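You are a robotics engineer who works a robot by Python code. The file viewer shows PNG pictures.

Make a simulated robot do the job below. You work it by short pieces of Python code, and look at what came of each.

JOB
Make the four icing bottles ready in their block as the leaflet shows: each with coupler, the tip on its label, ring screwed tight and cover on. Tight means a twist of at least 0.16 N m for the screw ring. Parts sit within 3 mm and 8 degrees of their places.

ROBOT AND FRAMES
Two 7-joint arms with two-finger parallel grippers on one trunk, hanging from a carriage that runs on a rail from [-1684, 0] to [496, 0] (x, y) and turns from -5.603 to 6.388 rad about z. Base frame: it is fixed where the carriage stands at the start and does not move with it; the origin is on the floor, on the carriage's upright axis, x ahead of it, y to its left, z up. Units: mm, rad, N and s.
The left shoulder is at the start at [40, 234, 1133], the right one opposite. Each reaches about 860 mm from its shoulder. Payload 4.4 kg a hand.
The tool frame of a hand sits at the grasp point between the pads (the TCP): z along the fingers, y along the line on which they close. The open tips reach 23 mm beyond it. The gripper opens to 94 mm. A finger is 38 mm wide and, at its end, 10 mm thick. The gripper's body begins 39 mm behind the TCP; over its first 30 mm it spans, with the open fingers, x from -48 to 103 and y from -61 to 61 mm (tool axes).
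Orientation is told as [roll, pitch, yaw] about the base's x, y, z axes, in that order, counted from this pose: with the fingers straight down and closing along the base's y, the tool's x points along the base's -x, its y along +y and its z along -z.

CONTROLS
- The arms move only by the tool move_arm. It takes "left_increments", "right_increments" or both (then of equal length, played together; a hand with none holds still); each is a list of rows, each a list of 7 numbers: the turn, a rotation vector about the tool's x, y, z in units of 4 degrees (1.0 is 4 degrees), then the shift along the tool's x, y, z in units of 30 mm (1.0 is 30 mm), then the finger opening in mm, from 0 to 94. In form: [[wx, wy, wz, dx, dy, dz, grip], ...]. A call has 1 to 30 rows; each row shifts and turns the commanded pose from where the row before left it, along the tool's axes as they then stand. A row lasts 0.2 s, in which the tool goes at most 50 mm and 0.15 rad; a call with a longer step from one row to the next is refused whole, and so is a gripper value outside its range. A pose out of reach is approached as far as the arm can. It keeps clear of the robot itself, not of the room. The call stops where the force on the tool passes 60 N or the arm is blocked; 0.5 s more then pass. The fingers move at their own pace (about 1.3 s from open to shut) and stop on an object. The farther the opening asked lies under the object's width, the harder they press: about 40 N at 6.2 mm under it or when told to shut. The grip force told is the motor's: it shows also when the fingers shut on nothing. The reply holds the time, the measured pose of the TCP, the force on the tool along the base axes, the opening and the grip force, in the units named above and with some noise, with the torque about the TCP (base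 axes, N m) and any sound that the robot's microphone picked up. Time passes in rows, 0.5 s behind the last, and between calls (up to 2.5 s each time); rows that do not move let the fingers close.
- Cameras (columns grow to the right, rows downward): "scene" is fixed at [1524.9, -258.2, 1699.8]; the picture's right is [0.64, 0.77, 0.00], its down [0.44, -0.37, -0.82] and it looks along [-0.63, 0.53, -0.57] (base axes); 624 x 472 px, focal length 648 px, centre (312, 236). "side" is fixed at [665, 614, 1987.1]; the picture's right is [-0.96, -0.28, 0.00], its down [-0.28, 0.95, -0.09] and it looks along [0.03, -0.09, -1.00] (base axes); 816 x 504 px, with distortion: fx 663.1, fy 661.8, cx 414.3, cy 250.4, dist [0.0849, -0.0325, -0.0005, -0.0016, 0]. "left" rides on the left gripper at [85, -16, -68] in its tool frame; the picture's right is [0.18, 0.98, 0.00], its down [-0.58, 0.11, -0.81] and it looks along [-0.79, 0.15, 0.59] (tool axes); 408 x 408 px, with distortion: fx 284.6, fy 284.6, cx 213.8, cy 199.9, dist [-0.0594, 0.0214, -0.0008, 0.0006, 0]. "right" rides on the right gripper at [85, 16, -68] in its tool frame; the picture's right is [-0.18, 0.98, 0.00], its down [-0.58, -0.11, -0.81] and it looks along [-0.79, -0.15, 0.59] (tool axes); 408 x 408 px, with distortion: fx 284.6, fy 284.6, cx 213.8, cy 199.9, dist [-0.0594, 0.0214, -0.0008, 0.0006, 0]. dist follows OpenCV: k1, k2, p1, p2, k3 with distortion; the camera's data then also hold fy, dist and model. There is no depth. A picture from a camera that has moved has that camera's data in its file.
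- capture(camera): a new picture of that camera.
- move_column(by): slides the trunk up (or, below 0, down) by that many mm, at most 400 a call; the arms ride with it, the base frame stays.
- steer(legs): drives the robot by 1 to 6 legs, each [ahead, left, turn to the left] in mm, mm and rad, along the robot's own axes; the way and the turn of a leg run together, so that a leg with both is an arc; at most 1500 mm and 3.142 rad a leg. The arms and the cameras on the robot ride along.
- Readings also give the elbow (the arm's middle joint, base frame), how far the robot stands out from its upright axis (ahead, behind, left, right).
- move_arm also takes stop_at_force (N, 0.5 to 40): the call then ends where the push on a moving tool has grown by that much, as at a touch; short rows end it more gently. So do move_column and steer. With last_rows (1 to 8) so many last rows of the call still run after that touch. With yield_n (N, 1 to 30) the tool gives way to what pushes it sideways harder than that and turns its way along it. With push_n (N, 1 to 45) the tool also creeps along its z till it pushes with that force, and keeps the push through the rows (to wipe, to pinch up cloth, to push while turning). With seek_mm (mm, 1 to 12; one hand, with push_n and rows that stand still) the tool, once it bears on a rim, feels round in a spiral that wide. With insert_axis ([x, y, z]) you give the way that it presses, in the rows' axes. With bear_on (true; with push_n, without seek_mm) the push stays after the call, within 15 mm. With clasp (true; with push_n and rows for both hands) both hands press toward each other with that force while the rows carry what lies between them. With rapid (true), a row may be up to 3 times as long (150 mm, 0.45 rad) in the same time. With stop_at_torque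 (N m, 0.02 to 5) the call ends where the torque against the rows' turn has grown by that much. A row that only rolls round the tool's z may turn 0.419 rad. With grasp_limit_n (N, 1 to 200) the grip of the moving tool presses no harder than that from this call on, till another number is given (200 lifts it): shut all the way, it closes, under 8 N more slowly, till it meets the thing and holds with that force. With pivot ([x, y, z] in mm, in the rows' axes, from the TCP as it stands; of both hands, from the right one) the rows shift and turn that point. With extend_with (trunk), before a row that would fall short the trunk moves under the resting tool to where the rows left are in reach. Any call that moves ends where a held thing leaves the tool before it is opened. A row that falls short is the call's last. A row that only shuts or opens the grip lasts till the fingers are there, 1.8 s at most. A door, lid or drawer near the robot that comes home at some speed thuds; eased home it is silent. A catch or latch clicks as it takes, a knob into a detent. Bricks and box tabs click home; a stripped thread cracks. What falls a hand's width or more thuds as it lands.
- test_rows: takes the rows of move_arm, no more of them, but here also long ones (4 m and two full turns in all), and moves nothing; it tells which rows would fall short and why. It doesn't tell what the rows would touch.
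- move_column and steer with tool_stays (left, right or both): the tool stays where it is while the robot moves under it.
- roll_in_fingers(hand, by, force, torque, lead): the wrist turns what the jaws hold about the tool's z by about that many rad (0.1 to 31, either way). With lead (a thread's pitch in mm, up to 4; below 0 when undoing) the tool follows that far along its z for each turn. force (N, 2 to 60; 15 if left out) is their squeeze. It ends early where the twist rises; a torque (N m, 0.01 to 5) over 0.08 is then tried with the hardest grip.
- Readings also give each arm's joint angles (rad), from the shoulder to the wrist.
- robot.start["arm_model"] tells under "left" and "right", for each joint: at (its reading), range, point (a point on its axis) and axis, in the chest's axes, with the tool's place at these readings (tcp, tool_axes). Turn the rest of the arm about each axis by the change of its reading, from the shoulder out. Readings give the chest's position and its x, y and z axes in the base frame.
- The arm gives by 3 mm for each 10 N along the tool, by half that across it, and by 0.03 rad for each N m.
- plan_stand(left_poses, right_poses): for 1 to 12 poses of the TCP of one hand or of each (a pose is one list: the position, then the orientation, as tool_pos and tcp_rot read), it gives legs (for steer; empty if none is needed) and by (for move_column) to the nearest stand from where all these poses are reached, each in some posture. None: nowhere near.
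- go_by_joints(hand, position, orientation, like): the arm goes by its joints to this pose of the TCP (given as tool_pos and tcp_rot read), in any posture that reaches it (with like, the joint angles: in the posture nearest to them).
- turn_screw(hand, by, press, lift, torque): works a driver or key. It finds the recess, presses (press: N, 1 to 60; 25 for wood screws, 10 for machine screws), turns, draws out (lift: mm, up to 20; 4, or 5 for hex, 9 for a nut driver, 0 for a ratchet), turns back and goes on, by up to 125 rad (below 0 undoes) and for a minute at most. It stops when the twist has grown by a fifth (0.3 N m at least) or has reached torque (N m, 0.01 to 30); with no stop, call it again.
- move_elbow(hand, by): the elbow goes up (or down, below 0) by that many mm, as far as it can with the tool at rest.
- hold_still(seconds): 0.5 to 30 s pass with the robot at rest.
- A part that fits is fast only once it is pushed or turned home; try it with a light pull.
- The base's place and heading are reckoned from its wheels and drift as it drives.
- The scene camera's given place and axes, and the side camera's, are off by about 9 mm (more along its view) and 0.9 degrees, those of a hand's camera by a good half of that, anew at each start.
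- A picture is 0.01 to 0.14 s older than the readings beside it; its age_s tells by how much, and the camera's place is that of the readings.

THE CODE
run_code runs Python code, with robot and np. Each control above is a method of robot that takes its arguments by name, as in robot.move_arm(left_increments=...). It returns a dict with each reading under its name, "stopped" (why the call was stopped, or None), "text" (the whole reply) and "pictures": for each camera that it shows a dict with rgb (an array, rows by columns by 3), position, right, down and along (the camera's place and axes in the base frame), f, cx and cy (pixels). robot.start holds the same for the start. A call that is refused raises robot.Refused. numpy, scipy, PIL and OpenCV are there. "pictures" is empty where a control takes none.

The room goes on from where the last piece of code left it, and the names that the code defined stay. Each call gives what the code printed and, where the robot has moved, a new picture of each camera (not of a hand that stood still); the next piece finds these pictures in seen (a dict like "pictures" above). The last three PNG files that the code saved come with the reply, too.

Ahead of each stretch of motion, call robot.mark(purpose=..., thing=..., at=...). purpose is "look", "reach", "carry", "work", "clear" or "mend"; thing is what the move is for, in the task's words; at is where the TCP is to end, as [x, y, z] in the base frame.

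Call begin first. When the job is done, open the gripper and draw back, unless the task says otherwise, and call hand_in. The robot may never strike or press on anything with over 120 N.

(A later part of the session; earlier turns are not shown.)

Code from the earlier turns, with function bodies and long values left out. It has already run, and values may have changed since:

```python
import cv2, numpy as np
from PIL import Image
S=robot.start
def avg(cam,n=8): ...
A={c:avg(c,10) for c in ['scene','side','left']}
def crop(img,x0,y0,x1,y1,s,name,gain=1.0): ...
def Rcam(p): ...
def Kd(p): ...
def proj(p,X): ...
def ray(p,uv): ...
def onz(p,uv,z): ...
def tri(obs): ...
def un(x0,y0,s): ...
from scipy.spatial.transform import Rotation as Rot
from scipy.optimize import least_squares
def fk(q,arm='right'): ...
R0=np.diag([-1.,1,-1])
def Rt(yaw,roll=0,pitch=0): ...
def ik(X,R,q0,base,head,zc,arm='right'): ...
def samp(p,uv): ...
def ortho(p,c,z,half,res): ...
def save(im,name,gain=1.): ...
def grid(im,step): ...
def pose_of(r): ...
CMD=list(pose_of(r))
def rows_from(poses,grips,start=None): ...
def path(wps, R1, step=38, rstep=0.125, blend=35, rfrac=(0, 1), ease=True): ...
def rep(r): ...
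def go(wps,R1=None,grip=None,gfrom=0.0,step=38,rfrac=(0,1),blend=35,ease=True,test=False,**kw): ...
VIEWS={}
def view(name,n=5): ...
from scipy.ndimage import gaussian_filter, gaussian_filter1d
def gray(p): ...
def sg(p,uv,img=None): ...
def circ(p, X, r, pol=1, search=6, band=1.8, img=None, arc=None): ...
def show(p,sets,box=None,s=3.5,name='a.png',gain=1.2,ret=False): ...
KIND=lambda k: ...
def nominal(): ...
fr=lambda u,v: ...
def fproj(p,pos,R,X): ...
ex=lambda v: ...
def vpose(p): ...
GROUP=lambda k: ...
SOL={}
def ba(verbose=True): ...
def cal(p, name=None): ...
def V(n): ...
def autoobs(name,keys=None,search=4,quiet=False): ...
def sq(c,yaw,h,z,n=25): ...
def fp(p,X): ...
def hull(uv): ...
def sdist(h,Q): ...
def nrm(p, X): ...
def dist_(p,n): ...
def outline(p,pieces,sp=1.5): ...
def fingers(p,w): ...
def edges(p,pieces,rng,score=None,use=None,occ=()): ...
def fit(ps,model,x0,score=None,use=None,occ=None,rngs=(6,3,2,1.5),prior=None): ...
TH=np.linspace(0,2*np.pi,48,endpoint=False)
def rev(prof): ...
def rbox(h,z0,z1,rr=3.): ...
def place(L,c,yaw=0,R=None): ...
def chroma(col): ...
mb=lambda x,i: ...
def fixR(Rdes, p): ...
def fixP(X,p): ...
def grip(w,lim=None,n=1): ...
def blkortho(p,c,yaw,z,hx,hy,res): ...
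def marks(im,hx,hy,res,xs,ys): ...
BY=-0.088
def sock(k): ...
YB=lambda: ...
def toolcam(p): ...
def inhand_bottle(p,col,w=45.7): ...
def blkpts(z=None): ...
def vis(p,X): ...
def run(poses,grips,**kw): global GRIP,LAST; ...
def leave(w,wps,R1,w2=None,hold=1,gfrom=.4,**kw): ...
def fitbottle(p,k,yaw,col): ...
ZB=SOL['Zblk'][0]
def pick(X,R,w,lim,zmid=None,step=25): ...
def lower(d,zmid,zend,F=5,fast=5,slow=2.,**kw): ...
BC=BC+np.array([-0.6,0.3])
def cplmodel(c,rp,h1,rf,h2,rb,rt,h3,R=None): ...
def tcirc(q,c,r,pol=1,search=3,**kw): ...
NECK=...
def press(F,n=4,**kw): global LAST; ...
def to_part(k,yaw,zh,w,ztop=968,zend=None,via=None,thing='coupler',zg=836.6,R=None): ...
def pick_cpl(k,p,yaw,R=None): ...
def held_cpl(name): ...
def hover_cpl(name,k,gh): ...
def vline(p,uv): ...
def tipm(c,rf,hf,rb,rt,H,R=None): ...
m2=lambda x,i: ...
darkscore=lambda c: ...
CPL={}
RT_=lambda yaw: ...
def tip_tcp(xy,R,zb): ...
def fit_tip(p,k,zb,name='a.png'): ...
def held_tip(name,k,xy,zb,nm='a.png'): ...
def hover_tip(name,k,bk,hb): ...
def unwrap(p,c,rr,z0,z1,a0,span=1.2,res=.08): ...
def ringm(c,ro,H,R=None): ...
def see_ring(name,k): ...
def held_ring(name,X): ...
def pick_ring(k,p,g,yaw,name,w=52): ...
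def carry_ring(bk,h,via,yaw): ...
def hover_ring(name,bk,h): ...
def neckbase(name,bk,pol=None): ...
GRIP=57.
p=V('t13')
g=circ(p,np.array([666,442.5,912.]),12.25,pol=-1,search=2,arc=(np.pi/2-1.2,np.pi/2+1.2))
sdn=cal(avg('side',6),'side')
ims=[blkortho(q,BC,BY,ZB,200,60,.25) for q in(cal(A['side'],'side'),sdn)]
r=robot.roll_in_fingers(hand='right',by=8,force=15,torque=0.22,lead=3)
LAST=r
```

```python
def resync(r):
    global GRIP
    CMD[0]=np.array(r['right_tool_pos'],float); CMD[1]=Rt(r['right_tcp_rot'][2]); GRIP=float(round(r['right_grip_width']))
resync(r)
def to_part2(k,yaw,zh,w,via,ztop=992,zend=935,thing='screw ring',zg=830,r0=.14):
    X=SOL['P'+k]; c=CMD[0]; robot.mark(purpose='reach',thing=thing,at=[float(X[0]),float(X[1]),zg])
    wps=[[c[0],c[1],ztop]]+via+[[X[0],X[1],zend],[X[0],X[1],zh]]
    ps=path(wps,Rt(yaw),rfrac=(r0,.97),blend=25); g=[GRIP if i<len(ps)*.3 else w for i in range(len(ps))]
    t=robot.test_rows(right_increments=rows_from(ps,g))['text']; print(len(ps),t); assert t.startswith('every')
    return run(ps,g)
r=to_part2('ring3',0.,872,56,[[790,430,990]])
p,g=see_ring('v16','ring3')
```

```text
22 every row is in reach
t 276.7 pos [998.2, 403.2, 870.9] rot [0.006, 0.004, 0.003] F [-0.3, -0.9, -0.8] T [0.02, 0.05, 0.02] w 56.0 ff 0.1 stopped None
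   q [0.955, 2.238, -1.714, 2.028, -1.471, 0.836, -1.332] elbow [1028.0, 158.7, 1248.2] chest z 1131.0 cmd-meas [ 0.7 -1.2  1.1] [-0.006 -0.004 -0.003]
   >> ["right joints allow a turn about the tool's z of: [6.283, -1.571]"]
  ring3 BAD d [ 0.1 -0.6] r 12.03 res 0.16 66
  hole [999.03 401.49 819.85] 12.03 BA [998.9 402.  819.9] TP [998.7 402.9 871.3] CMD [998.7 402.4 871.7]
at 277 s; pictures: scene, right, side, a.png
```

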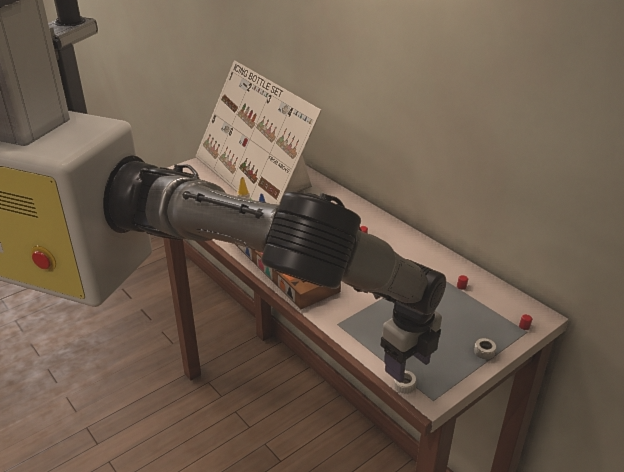

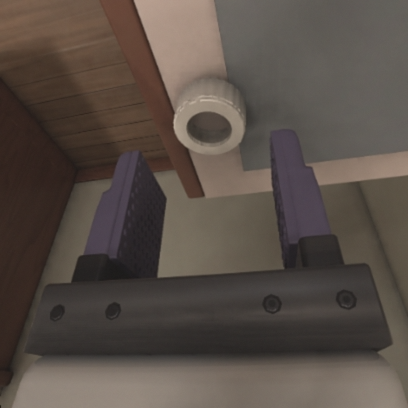

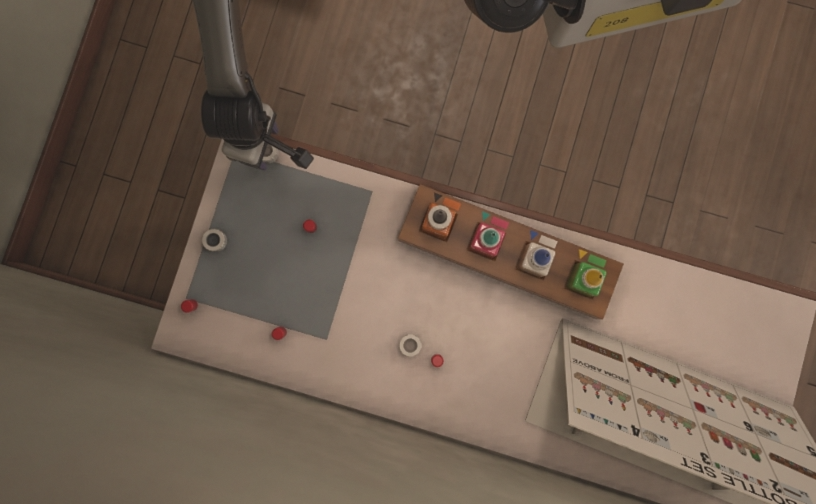

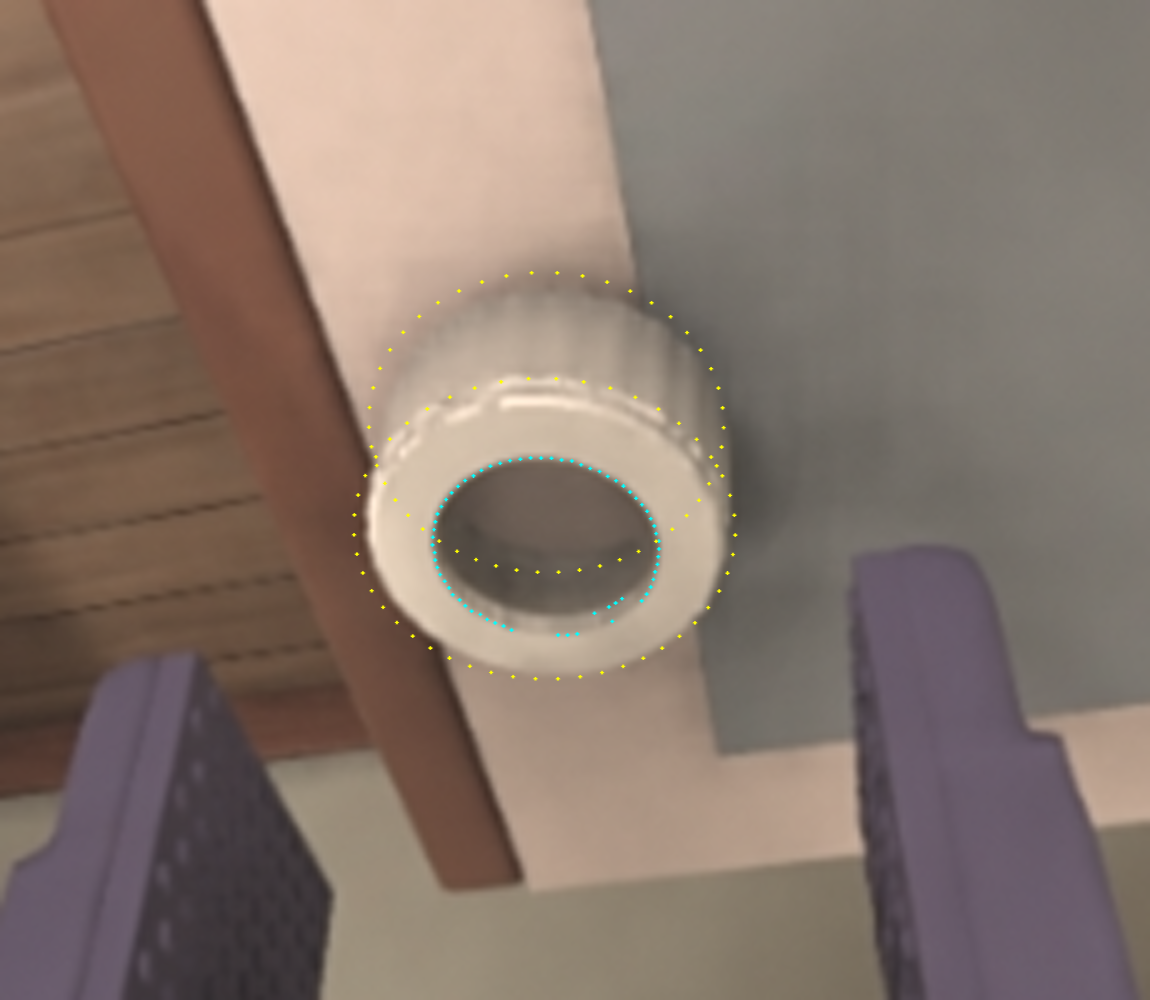

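```python
def cur_yaw(): 
    M=CMD[1]@R0.T; return np.arctan2(M[1,0],M[0,0])
def path2(wps,dyaw,rfrac=(.08,.9),blend=22,step=42,rstep=.146,tail=()):
    # upright tool; yaw changes by dyaw over the part rfrac of the way
    dense=np.array([CMD[0]]+[q[0] for q in path(wps,CMD[1],step=1,blend=blend,ease=False)])
    s=np.r_[0,np.cumsum(np.linalg.norm(np.diff(dense,axis=0),axis=1))]; L=s[-1]; u=np.linspace(0,1,400)
    f=np.clip((u-rfrac[0])/(rfrac[1]-rfrac[0]),0,1); v=step*np.clip(.45+np.minimum(u,1-u)*L/90,0,1)
    cost=np.r_[0,np.cumsum(np.maximum(np.diff(u)*L/v[1:],np.abs(np.diff(f)*dyaw)/rstep))]; n=int(np.ceil(cost[-1]))
    uu=np.interp(np.arange(1,n+1)/n*cost[-1],cost,u); y0=cur_yaw(); Rerr=CMD[1]@Rt(y0).T; ev=Rot.from_matrix(Rerr).as_rotvec()
    ps=[]
    for x in uu:
        ff=np.interp(x,u,f); ps.append((np.array([np.interp(x*L,s,dense[:,k]) for k in range(3)]),ex(ev*(1-ff))@Rt(y0+dyaw*ff)))
    return ps+[(np.r_[ps[-1][0][:2],z],ps[-1][1]) for z in tail]
def carry_ring(bk,h,via,yaw,dyaw):
    s=(CPL[bk]+NECK[bk])/2; Rp=Rt(yaw); c=CMD[0]; T=np.r_[s,0]-Rp@np.r_[h['X'][:2],0]
    ps=path2([[c[0],c[1],c[2]+90]]+via+[[T[0],T[1],1003],[T[0],T[1],972]],dyaw,rfrac=(.03,.96),tail=(958,949,945))
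    t=robot.test_rows(right_increments=rows_from(ps,[0]*len(ps)))['text']; print(len(ps),t); assert t.startswith('every')
    robot.mark(purpose='carry',thing='screw ring',at=[float(T[0]),float(T[1]),931.])
    return run(ps,[0]*len(ps))
g['X']=np.array([998.7,402.3,819.9])
h=pick_ring('ring3',p,g,0.,'g11'); assert np.abs(h['X'][:2]).max()<2.5
r=carry_ring('pink',h,[[760,455,1003]],2.65,2.65)
d=hover_ring('h14','pink',h); neckbase('h14','pink')
```

```text
t 279.4 pos [998.5, 401.6, 828.8] rot [0.006, 0.002, 0.003] F [0.0, 0.6, 0.3] T [0.01, 0.03, -0.02] w 39.0 ff 12.0 stopped None
   q [0.976, 2.155, -1.829, 1.986, -1.545, 0.742, -1.281] elbow [1032.7, 181.1, 1228.2] chest z 1131.8 cmd-meas [0.2 0.3 0.5] [-0.006 -0.002 -0.003]
   >> ["right joints allow a turn about the tool's z of: [6.283, -1.571]"]
  held hole [3.52 1.43 8.15] 12.98 0.1 55
Traceback (most recent call last):
  File "code70", line 22, in <module>
    h=pick_ring('ring3',p,g,0.,'g11'); assert np.abs(h['X'][:2]).max()<2.5
                                              ^^^^^^^^^^^^^^^^^^^^^^^^^^^^
AssertionError
at 279 s; pictures: scene, right, side, b.png
```

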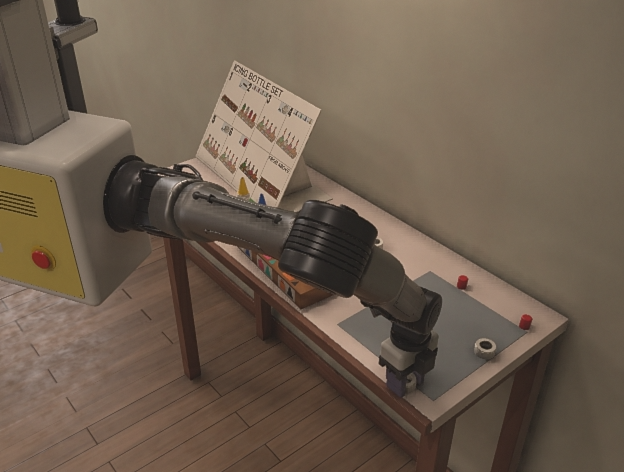

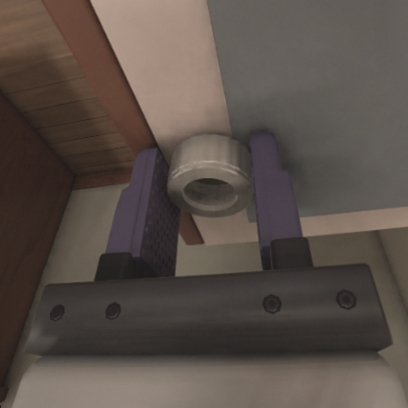

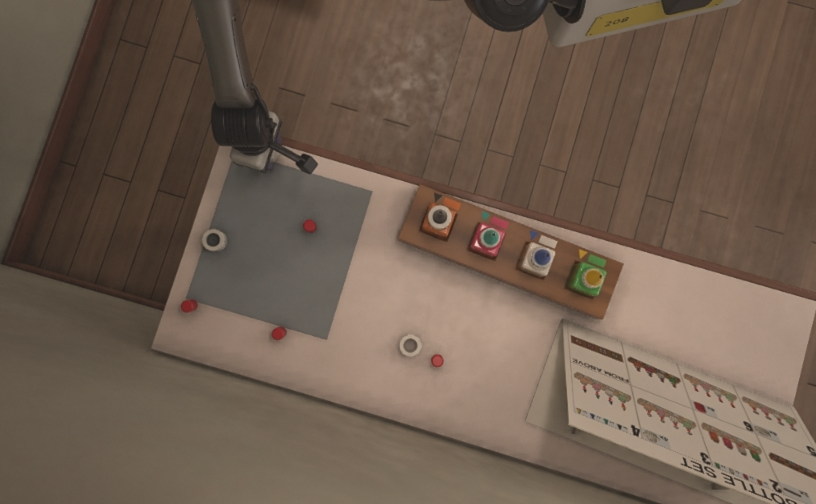

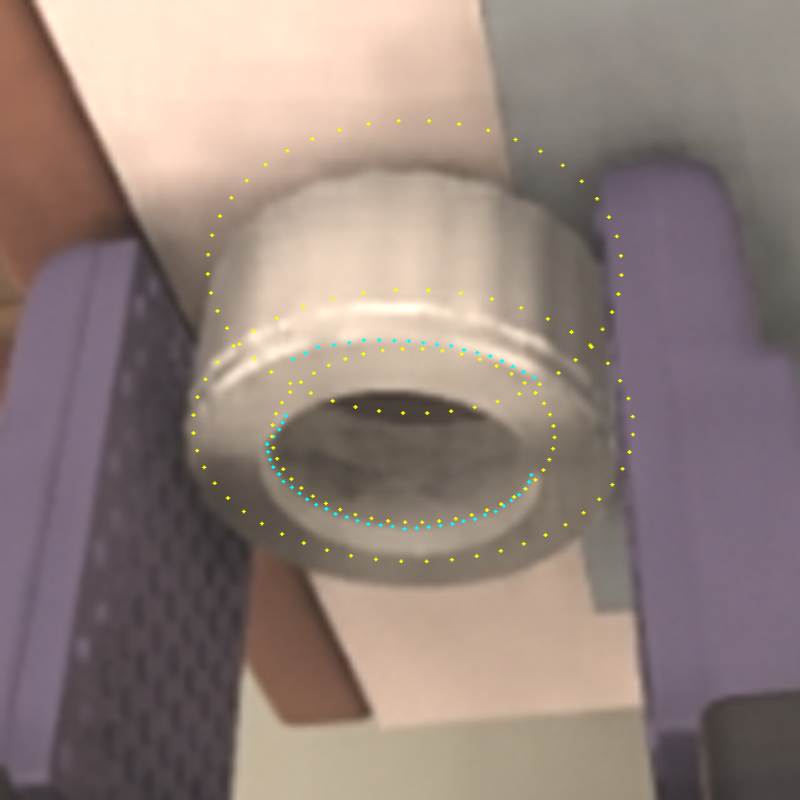

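```python
def ring_fit(name,x0,nm=None):
    q=toolcam(VIEWS[name]); x=np.array(x0,float); im=q['f32']
    # arcs: (radius, depth below top, angle range, polarity along outward normal or 0 for any)
    arcs=[(12.25,0,(-1.2,1.2),1),(19.5,19,(-.9,.75),0),(19.3,.5,(np.pi-.55,np.pi+.9),0)]
    def curve(x,a,th): return place(np.c_[a[0]*np.cos(th),a[0]*np.sin(th),np.full(len(th),a[1])],x[:3],R=ex([x[3],x[4],0]))
    for rng in(5,2.5,1.5):
        Es=[]
        for a in arcs:
            th=np.linspace(*a[2],40); U=fp(q,curve(x,a,th)); D=fp(q,curve(x,a,th+.01))-U; N=np.c_[D[:,1],-D[:,0]]; N/=np.linalg.norm(N,axis=1,keepdims=True)
            if ((U-fp(q,curve(x,(0,a[1]),th)))*N).sum()<0: N=-N
            t=np.arange(-rng-1,rng+1.01,.2); G=(U[:,None]+N[:,None]*t[None,:,None]).reshape(-1,2)
            c=samp(q,G).reshape(40,len(t),3); gr=gaussian_filter1d(c,2.5,axis=1,order=1,mode='nearest')
            gr=gr.mean(2)*a[3] if a[3] else np.linalg.norm(gr,axis=2)
            k=gr[:,3:-3].argmax(1)+3; Es.append((th,U+N*t[k][:,None],N))
        f=lambda x:np.concatenate([((fp(q,curve(x,a,th))-E)*N).sum(1) for a,(th,E,N) in zip(arcs,Es)]+[(x-np.array(x0))/np.array([3,.5,1,.02,.03])*.5])
        s=least_squares(f,x,loss='cauchy',f_scale=.4); x=s.x
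    print(name,np.round(x,3),round(np.median(np.abs(s.fun)),2))
    return x,show(q,[np.vstack([e[1] for e in Es]),np.vstack([fp(q,curve(x,a,TH)) for a in arcs])],(145,110,275,230),5,gain=1.6,ret=True)
xa,i1=ring_fit('h13',[.3,-.5,9.2,0,0]); xb,i2=ring_fit('g11',[-1,0,8,0,0]); ring_fit('g10',[.3,-.5,9.2,0,0]); ring_fit('i13b',[.3,-.5,9.2,0,0])
Image.fromarray(np.hstack([i1,i2])).save('a.png')
```

```text
h13 [-6.600e-02 -6.670e-01  9.579e+00 -1.800e-02 -2.000e-03] 0.11
g11 [-2.329 -1.026  8.871 -0.045 -0.016] 0.12
g10 [-0.456 -0.773  9.866 -0.01  -0.013] 0.27
i13b [ 1.296e+00 -3.800e-02  8.091e+00 -2.000e-03  1.000e-03] 0.28
at 279 s; pictures: a.png
```

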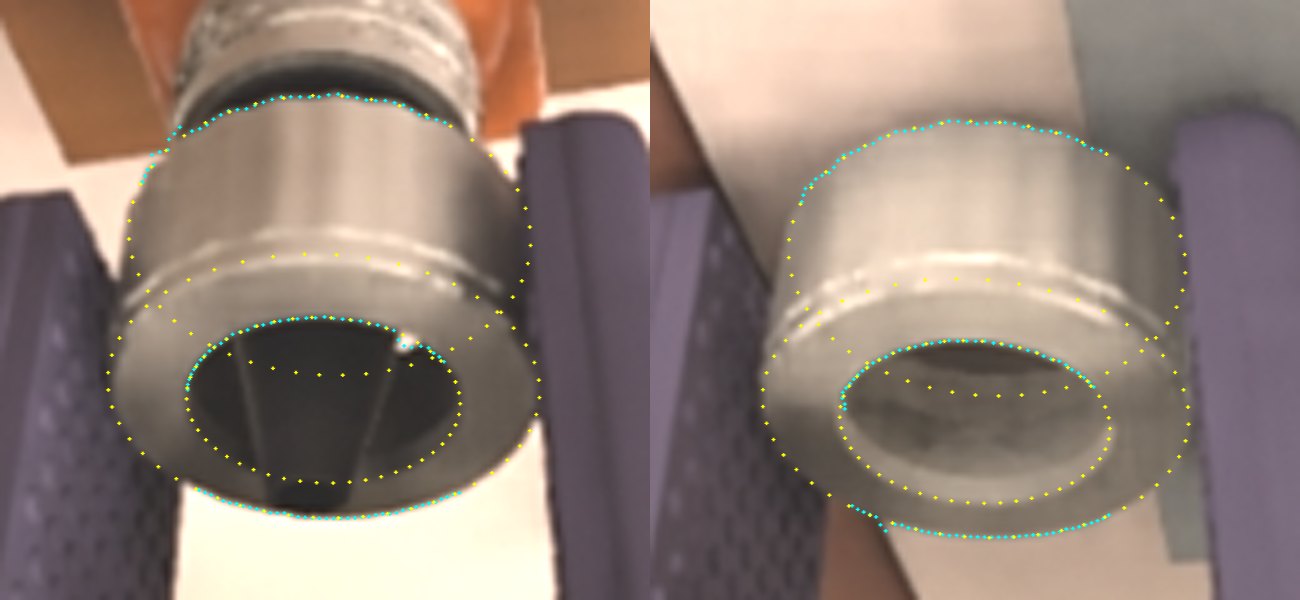

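```python
h={'X':np.array([-1.6,-.4,8.3])}
r=carry_ring('pink',h,[[760,455,1003]],2.65,2.65)
d=hover_ring('h14','pink',h); neckbase('h14','pink')
xb,i2=ring_fit('h14',[-1.6,-.4,8.3,0,0]); Image.fromarray(i2).save('b.png')
try: print(robot.test_rows(right_increments=[[0,0,5.9,0,0,.2/30,0]]*3)['text'])
except Exception as e: print(e)
```

```text
23 every row is in reach
t 284.4 pos [579.1, 448.8, 944.2] rot [-0.002, -0.004, 2.651] F [0.2, -0.3, 0.2] T [0.02, 0.01, 0.02] w 38.9 ff 11.6 stopped None
   q [0.871, 1.204, -0.871, 2.407, -1.709, 1.763, -2.599] elbow [899.6, 433.4, 1047.0] chest z 1133.7 cmd-meas [-1.2  0.8  0.8] [-0.004 -0.003 -0.001]
   >> ["right joints allow a turn about the tool's z of: [5.585, -0.349]"]
  ring bottom [578.8 450.7 917.1] neck [576.7 450.7] TP [580.1 449.5 944.4] shift [-2.05  0.04]
h14 neck base [577.66 450.21] r 14.9 in tool [-2.26  0.58 51.38] TP [580.1 449.5 944.4]
h14 [-2.245 -0.993  8.814 -0.048 -0.017] 0.26
every row is in reach
at 284 s; pictures: scene, right, side, a.png, b.png
```

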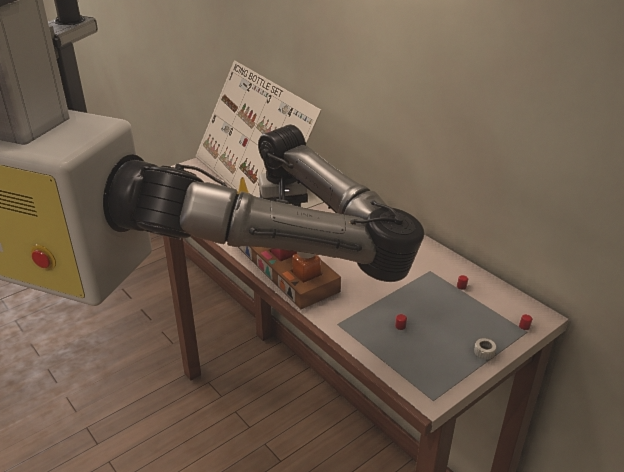

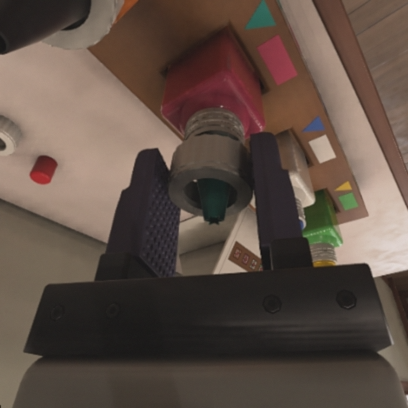

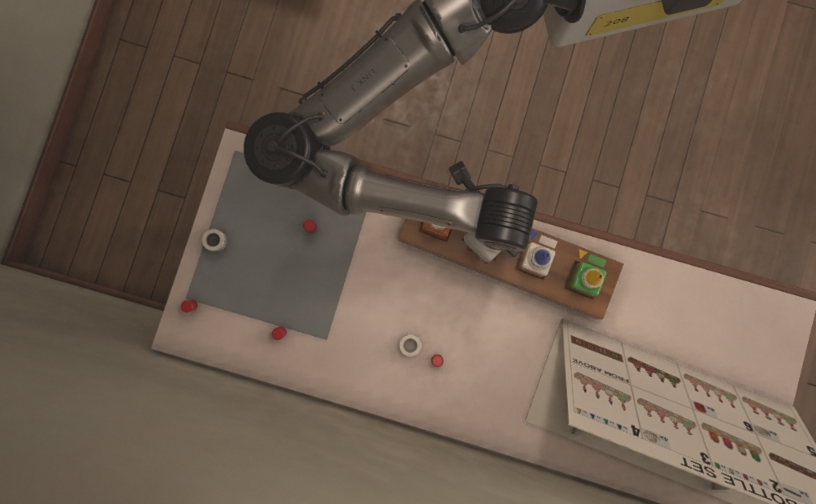

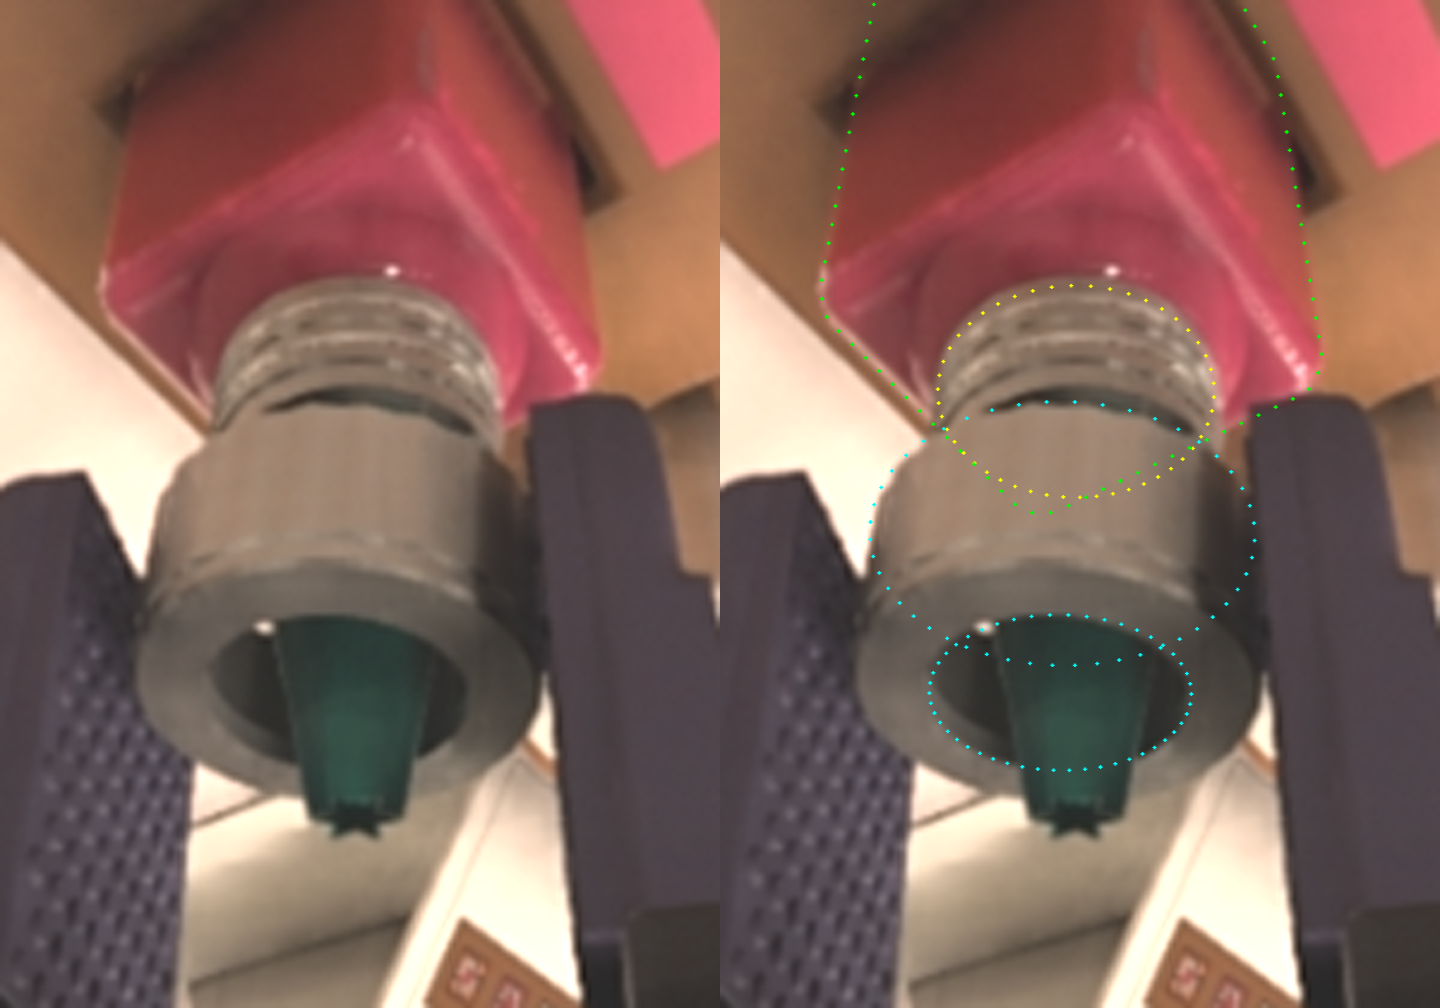

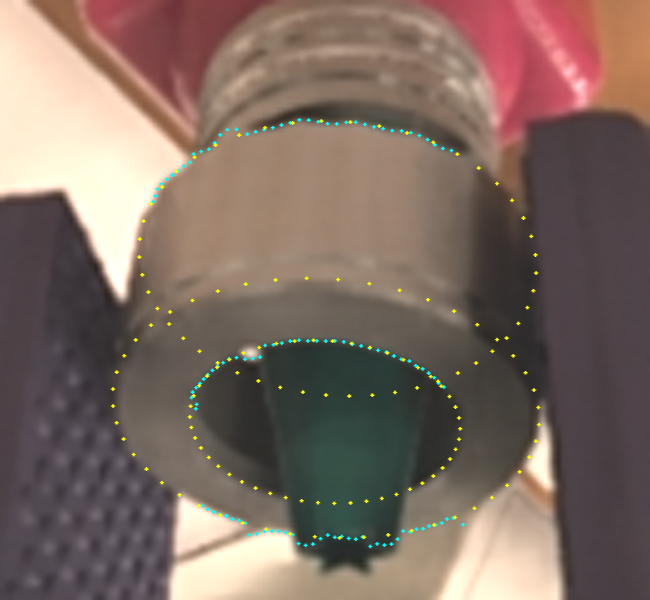

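```python
def set_ring(d,hb,tilt=(0,0),zlow=924,F=7):
    c=CMD[0].copy(); R=CMD[1]; B=c+R@hb+np.r_[d,0]; R2=R@ex([tilt[0],tilt[1],0]); T=B-R2@hb
    zs=np.r_[np.linspace(T[2],938.5,3)[1:],np.arange(937,zlow-.1,-1.3)]
    ps=[(np.array([T[0],T[1],z]),R2) for z in zs]
    return run(ps,[0]*len(ps),stop_at_force=F)
CMD[0][2]=944.4
r=set_ring([-.8,-.4],np.array([-2.2,-.1,27.6]),(.04,.008))
p=view('i14'); xb,i2=ring_fit('i14',[-1.6,-.4,8.3,0,0]); neckbase('i14','pink')
Image.fromarray(i2).save('b.png'); show(p,[],(130,70,300,270),4.8,gain=1.8)
```

```text
t 287.1 pos [577.8, 448.2, 933.6] rot [-0.039, 0.002, 2.65] F [0.6, -0.6, 0.0] T [-0.03, -0.03, 0.0] w 38.1 ff 11.3 stopped stopped in row 11 (right hand): the force on the tool changed by as much as was asked; the commanded pose now lies on the row's line, as far along as the tool got
   q [0.857, 1.185, -0.899, 2.421, -1.773, 1.777, -2.58] elbow [895.4, 436.8, 1041.9] chest z 1133.6 cmd-meas [-1.  -0.1  0. ] [-0.001 -0.005  0.   ]
   >> ["right joints allow a turn about the tool's z of: [5.585, -0.349]", "stopped in row 11 (right hand): the force on the tool changed by as much as was asked; the commanded pose now lies on the row's line, as far along as the tool got"]
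i14 [-8.930e-01 -3.960e-01  7.482e+00 -2.000e-03 -7.400e-02] 0.12
i14 neck base [577.41 450.94] r 14.3 in tool [-2.16 -0.58 40.42] TP [578.2 448.1 933.4]
at 287 s; pictures: scene, right, side, b.png, a.png
```

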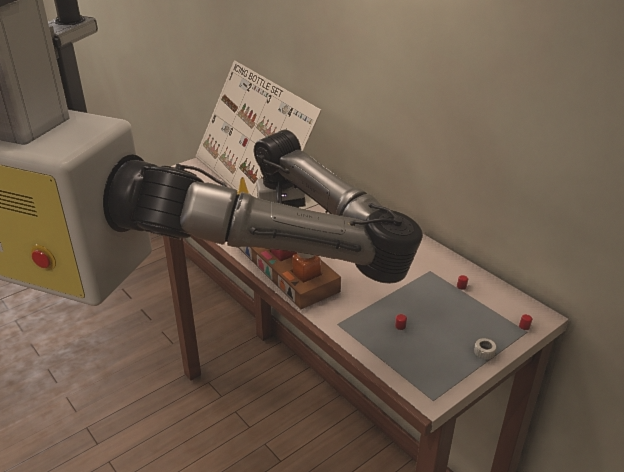

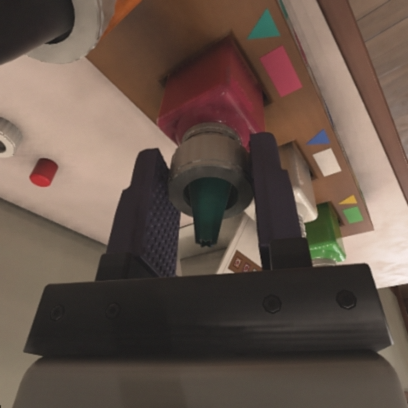

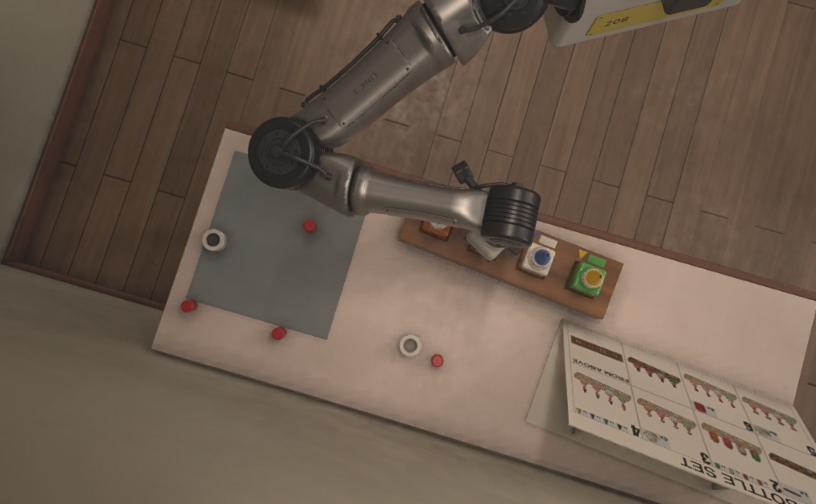

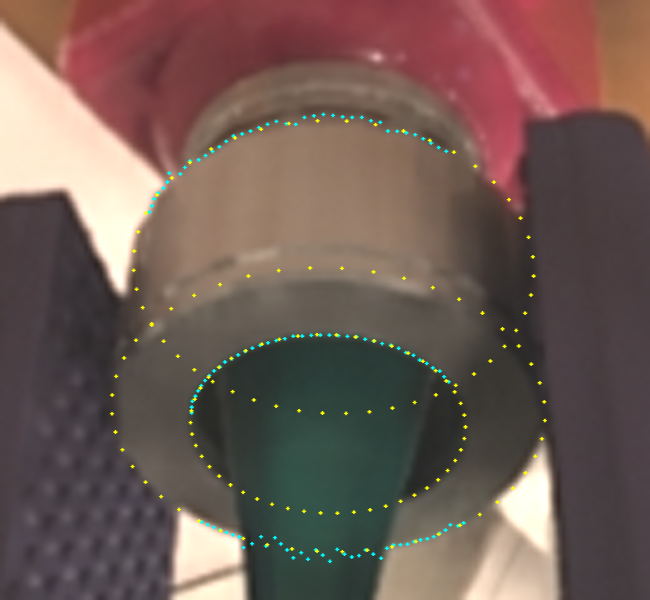

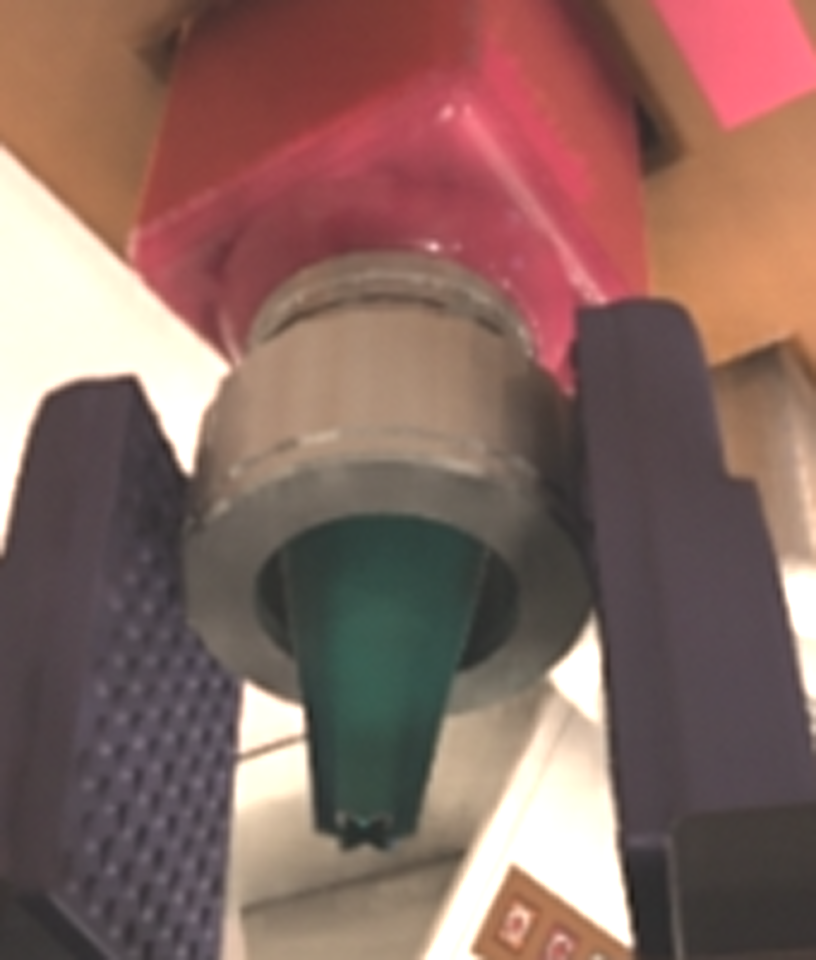

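```python
R=CMD[1]; hb=np.array([-2.3,-.36,26.5]); B=CMD[0]+R@hb+R@np.array([-.5,-.75,0]); R2=Rt(2.65); T=B-R2@hb; print(CMD[0],T)
ps=[(np.array([T[0],T[1],z]),R2) for z in np.r_[933.6,np.arange(932.6,925,-1.2)]]
r=run(ps,[0]*len(ps),stop_at_force=8)
p=view('i14b'); xb,i2=ring_fit('i14b',[-1.2,-.4,7.8,0,-.02]); neckbase('i14b','pink')
Image.fromarray(i2).save('b.png'); show(p,[],(130,70,300,270),4.8,gain=1.8)
```

```text
[576.7723999  448.10795614 933.6       ] [577.35810532 449.85804679 933.64698737]
t 289.4 pos [577.2, 448.7, 929.3] rot [-0.005, -0.005, 2.651] F [-1.1, 1.1, 0.8] T [0.03, 0.02, -0.01] w 38.1 ff 11.9 stopped stopped in row 8 (right hand): the force on the tool changed by as much as was asked; the commanded pose now lies on the row's line, as far along as the tool got
   q [0.84, 1.197, -0.892, 2.403, -1.759, 1.738, -2.602] elbow [900.9, 430.3, 1040.4] chest z 1133.6 cmd-meas [0.2 1.2 0. ] [-0.007 -0.002 -0.001]
   >> ["right joints allow a turn about the tool's z of: [5.585, -0.349]", "stopped in row 8 (right hand): the force on the tool changed by as much as was asked; the commanded pose now lies on the row's line, as far along as the tool got"]
i14b [-2.313e+00 -6.390e-01  7.745e+00 -6.000e-03 -1.400e-02] 0.19
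i14b neck base [577.96 448.36] r 15.0 in tool [ 0.22  0.24 35.48] TP [578.  448.5 928.5]
at 289 s; pictures: scene, right, side, b.png, a.png
```

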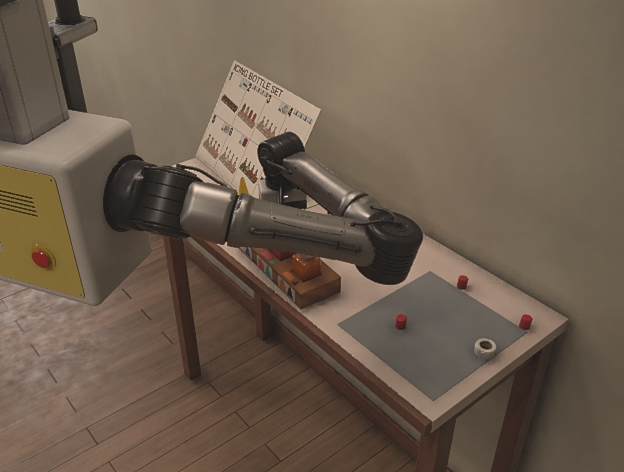

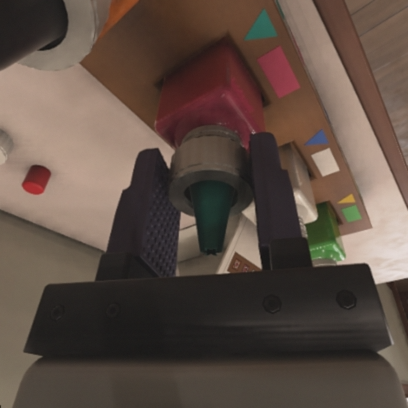

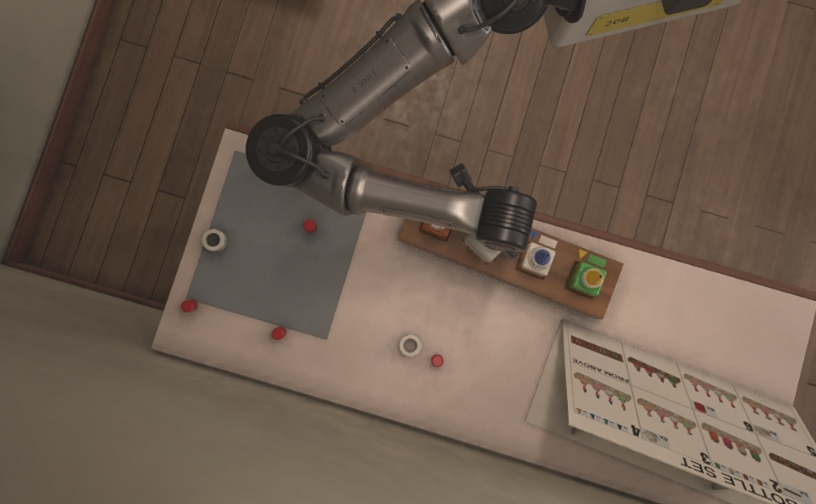

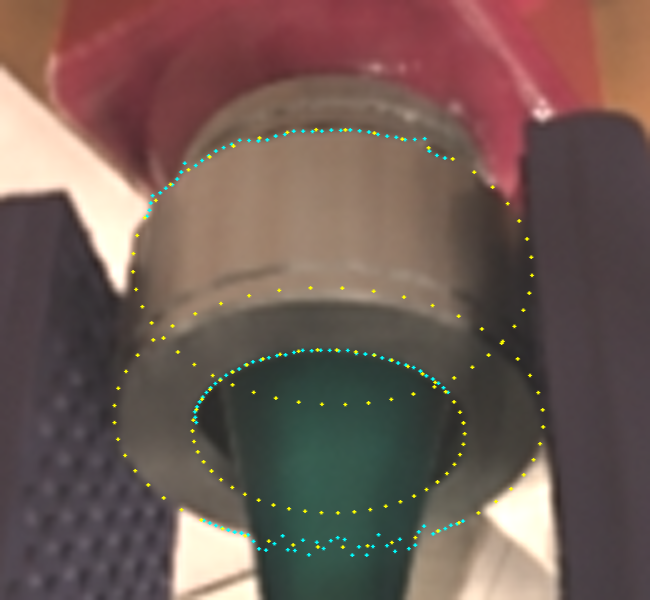

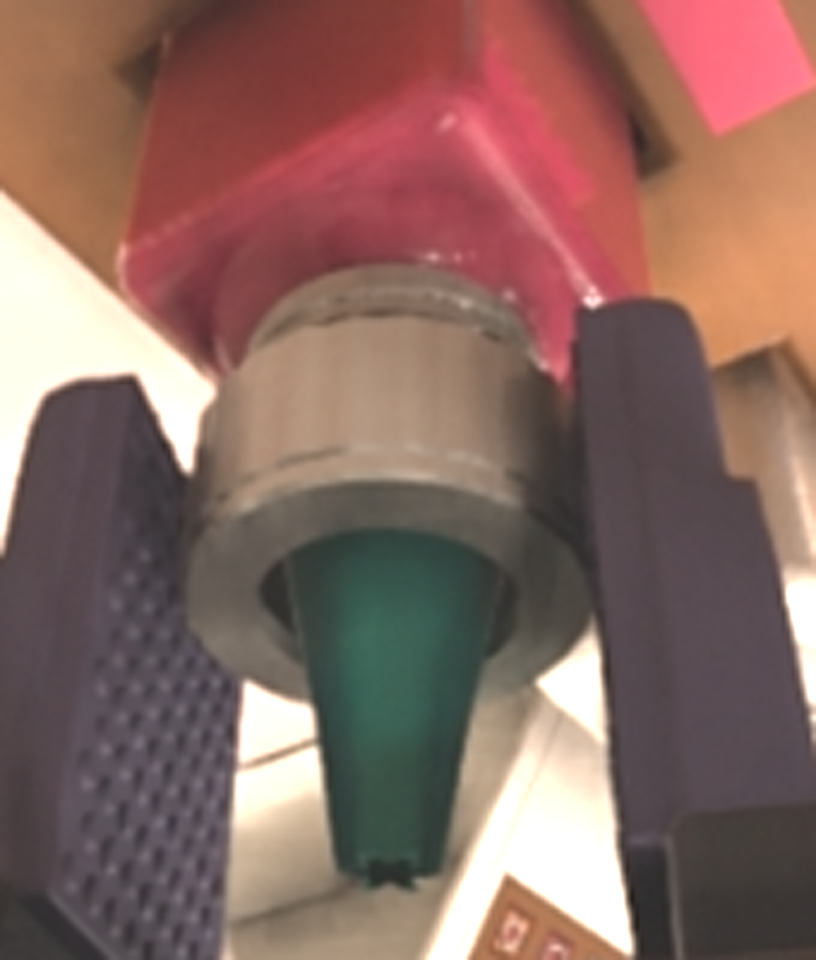

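```python
robot.mark(purpose='work',thing='screw ring',at=[576.7,450.7,921])
def turn(ang,g,pitch=3.,pivot=None,tq=None,pre=()):
    global LAST,GRIP
    n=int(np.ceil(abs(ang)/.415)); a=ang/n
    rows=list(pre)+[[0,0,a/np.radians(4),0,0,pitch*a/2/np.pi/30,g]]*n; kw={}
    if pivot is not None: kw['pivot']=[float(v) for v in pivot]
    if tq: kw['stop_at_torque']=tq
    r=robot.move_arm(right_increments=rows,**kw); LAST=r; GRIP=g
    pv=np.zeros(3) if pivot is None else np.array(pivot,float); R2=CMD[1]@ex([0,0,ang])
    CMD[0]=CMD[0]+CMD[1]@pv-R2@pv+CMD[1]@[0,0,pitch*ang/2/np.pi]; CMD[1]=R2
    rep(r)
    if r['stopped']: resync(r); GRIP=g
    return r
try:
    r=turn(5.4,0,pivot=[-1.4,-.2,0],tq=.15)
    p=view('t14'); show(p,[],(130,70,300,270),4.8,gain=1.6); ring_fit('t14',[-1.2,-.4,7.,0,0])
except robot.Refused as e: print('refused',e)
```

```text
t 292.7 pos [578.1, 450.2, 924.9] rot [-0.006, -0.007, -2.754] F [-0.3, -1.7, 6.3] T [-0.12, -0.14, 0.03] w 38.1 ff 11.8 stopped None
   q [0.635, 1.121, -0.658, 2.396, -1.803, 1.841, 2.768] elbow [893.1, 423.2, 1007.0] chest z 1136.8 cmd-meas [-0.5  0.8  1.8] [-0.003 -0.009  0.004]
   >> ["right joints allow a turn about the tool's z of: [0.175, -5.76]"]
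t14 [-2.233 -0.641  7.705 -0.    -0.017] 0.13
at 293 s; pictures: scene, right, side, a.png
```

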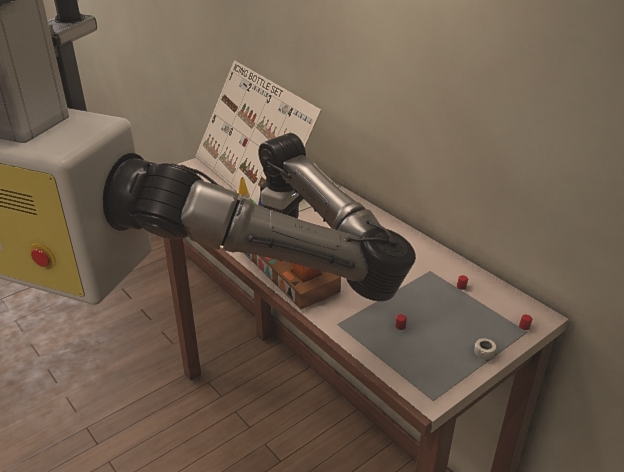

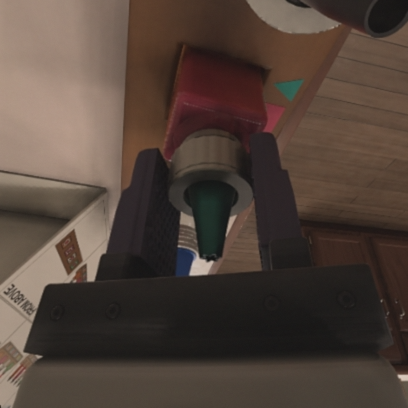

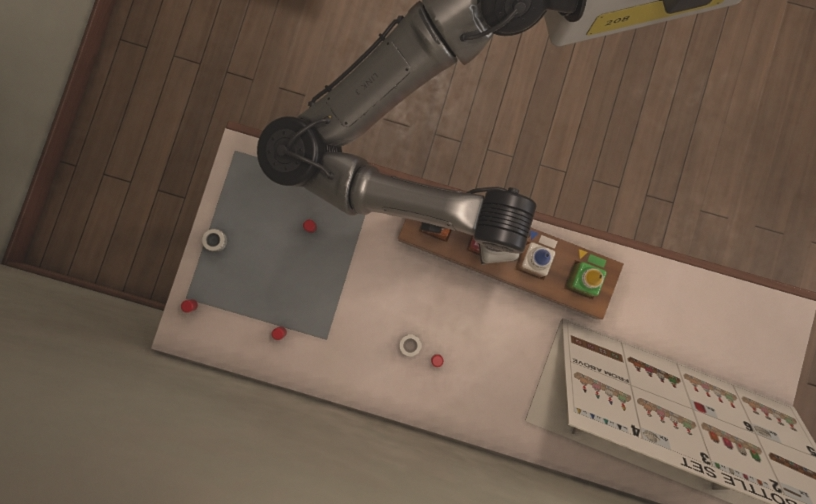

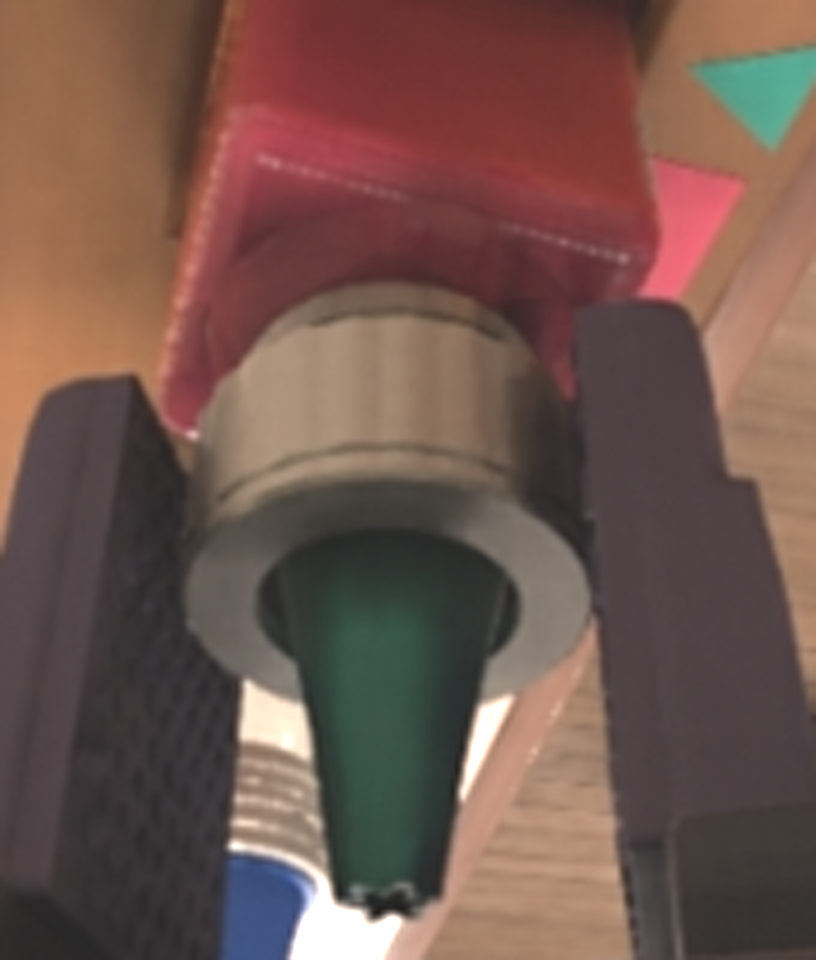

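```python
r=grip(49); resync(r); GRIP=49.
def stroke(bk,ang,ztop,back=None):
    # ztop: height of the ring's top now
    global LAST,GRIP
    back=ang if back is None else back
    c=(CPL[bk]+NECK[bk])/2; tgt=np.r_[c,ztop+9.5]; d=CMD[1].T@(tgt-CMD[0])/30
    n=int(np.ceil(back/.415)); pre=[[0,0,0,*[float(v) for v in d],49]]+[[0,0,-back/n/np.radians(4),0,0,0,49]]*n
    r=robot.move_arm(right_increments=pre); LAST=r; CMD[0]=tgt; CMD[1]=CMD[1]@ex([0,0,-back]); rep(r); assert not r['stopped']
    return turn(ang,0,tq=.15,pre=[[0,0,0,0,0,0,0]])
r=stroke('pink',5.1,919.6,back=5.25)
p=view('t14b'); show(p,[],(130,70,300,270),4.8,gain=1.6); ring_fit('t14b',[0,0,9.,0,0])
```

```text
t 293.8 pos [577.8, 450.2, 925.0] rot [-0.003, -0.005, -2.757] F [0.3, -0.4, 0.1] T [0.0, 0.0, 0.01] w 49.3 ff 0.0 stopped None
   q [0.635, 1.121, -0.658, 2.395, -1.801, 1.843, 2.772] elbow [893.4, 425.1, 1003.7] chest z 1136.7 cmd-meas [-0.2  0.8  1.7] [-0.001 -0.006  0.007]
   >> ["right joints allow a turn about the tool's z of: [0.175, -5.76]"]
t 297.1 pos [575.5, 450.9, 928.9] rot [0.002, -0.006, 2.507] F [0.9, -0.1, 0.0] T [0.01, 0.0, 0.03] w 49.3 ff 0.1 stopped None
   q [0.897, 1.211, -0.962, 2.393, -1.747, 1.705, -2.461] elbow [900.0, 436.4, 1052.2] chest z 1134.4 cmd-meas [ 1.2 -0.2  0.2] [-0.002 -0.006 -0.014]
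   >> ["right joints allow a turn about the tool's z of: [5.411, -0.524]"]
t 301.4 pos [576.2, 450.6, 926.9] rot [0.003, -0.003, -2.6] F [1.4, -1.3, -0.3] T [-0.09, -0.1, 0.07] w 36.9 ff 11.4 stopped None
   q [0.689, 1.14, -0.721, 2.389, -1.784, 1.817, 2.621] elbow [894.9, 429.2, 1018.3] chest z 1135.9 cmd-meas [ 0.5  0.1 -0.2] [ 0.004 -0.001 -0.007]
   >> ["right joints allow a turn about the tool's z of: [0.349, -5.585]"]
t14b [-0.85  -0.332  9.702  0.    -0.022] 0.24
at 301 s; pictures: scene, right, side, a.png
```

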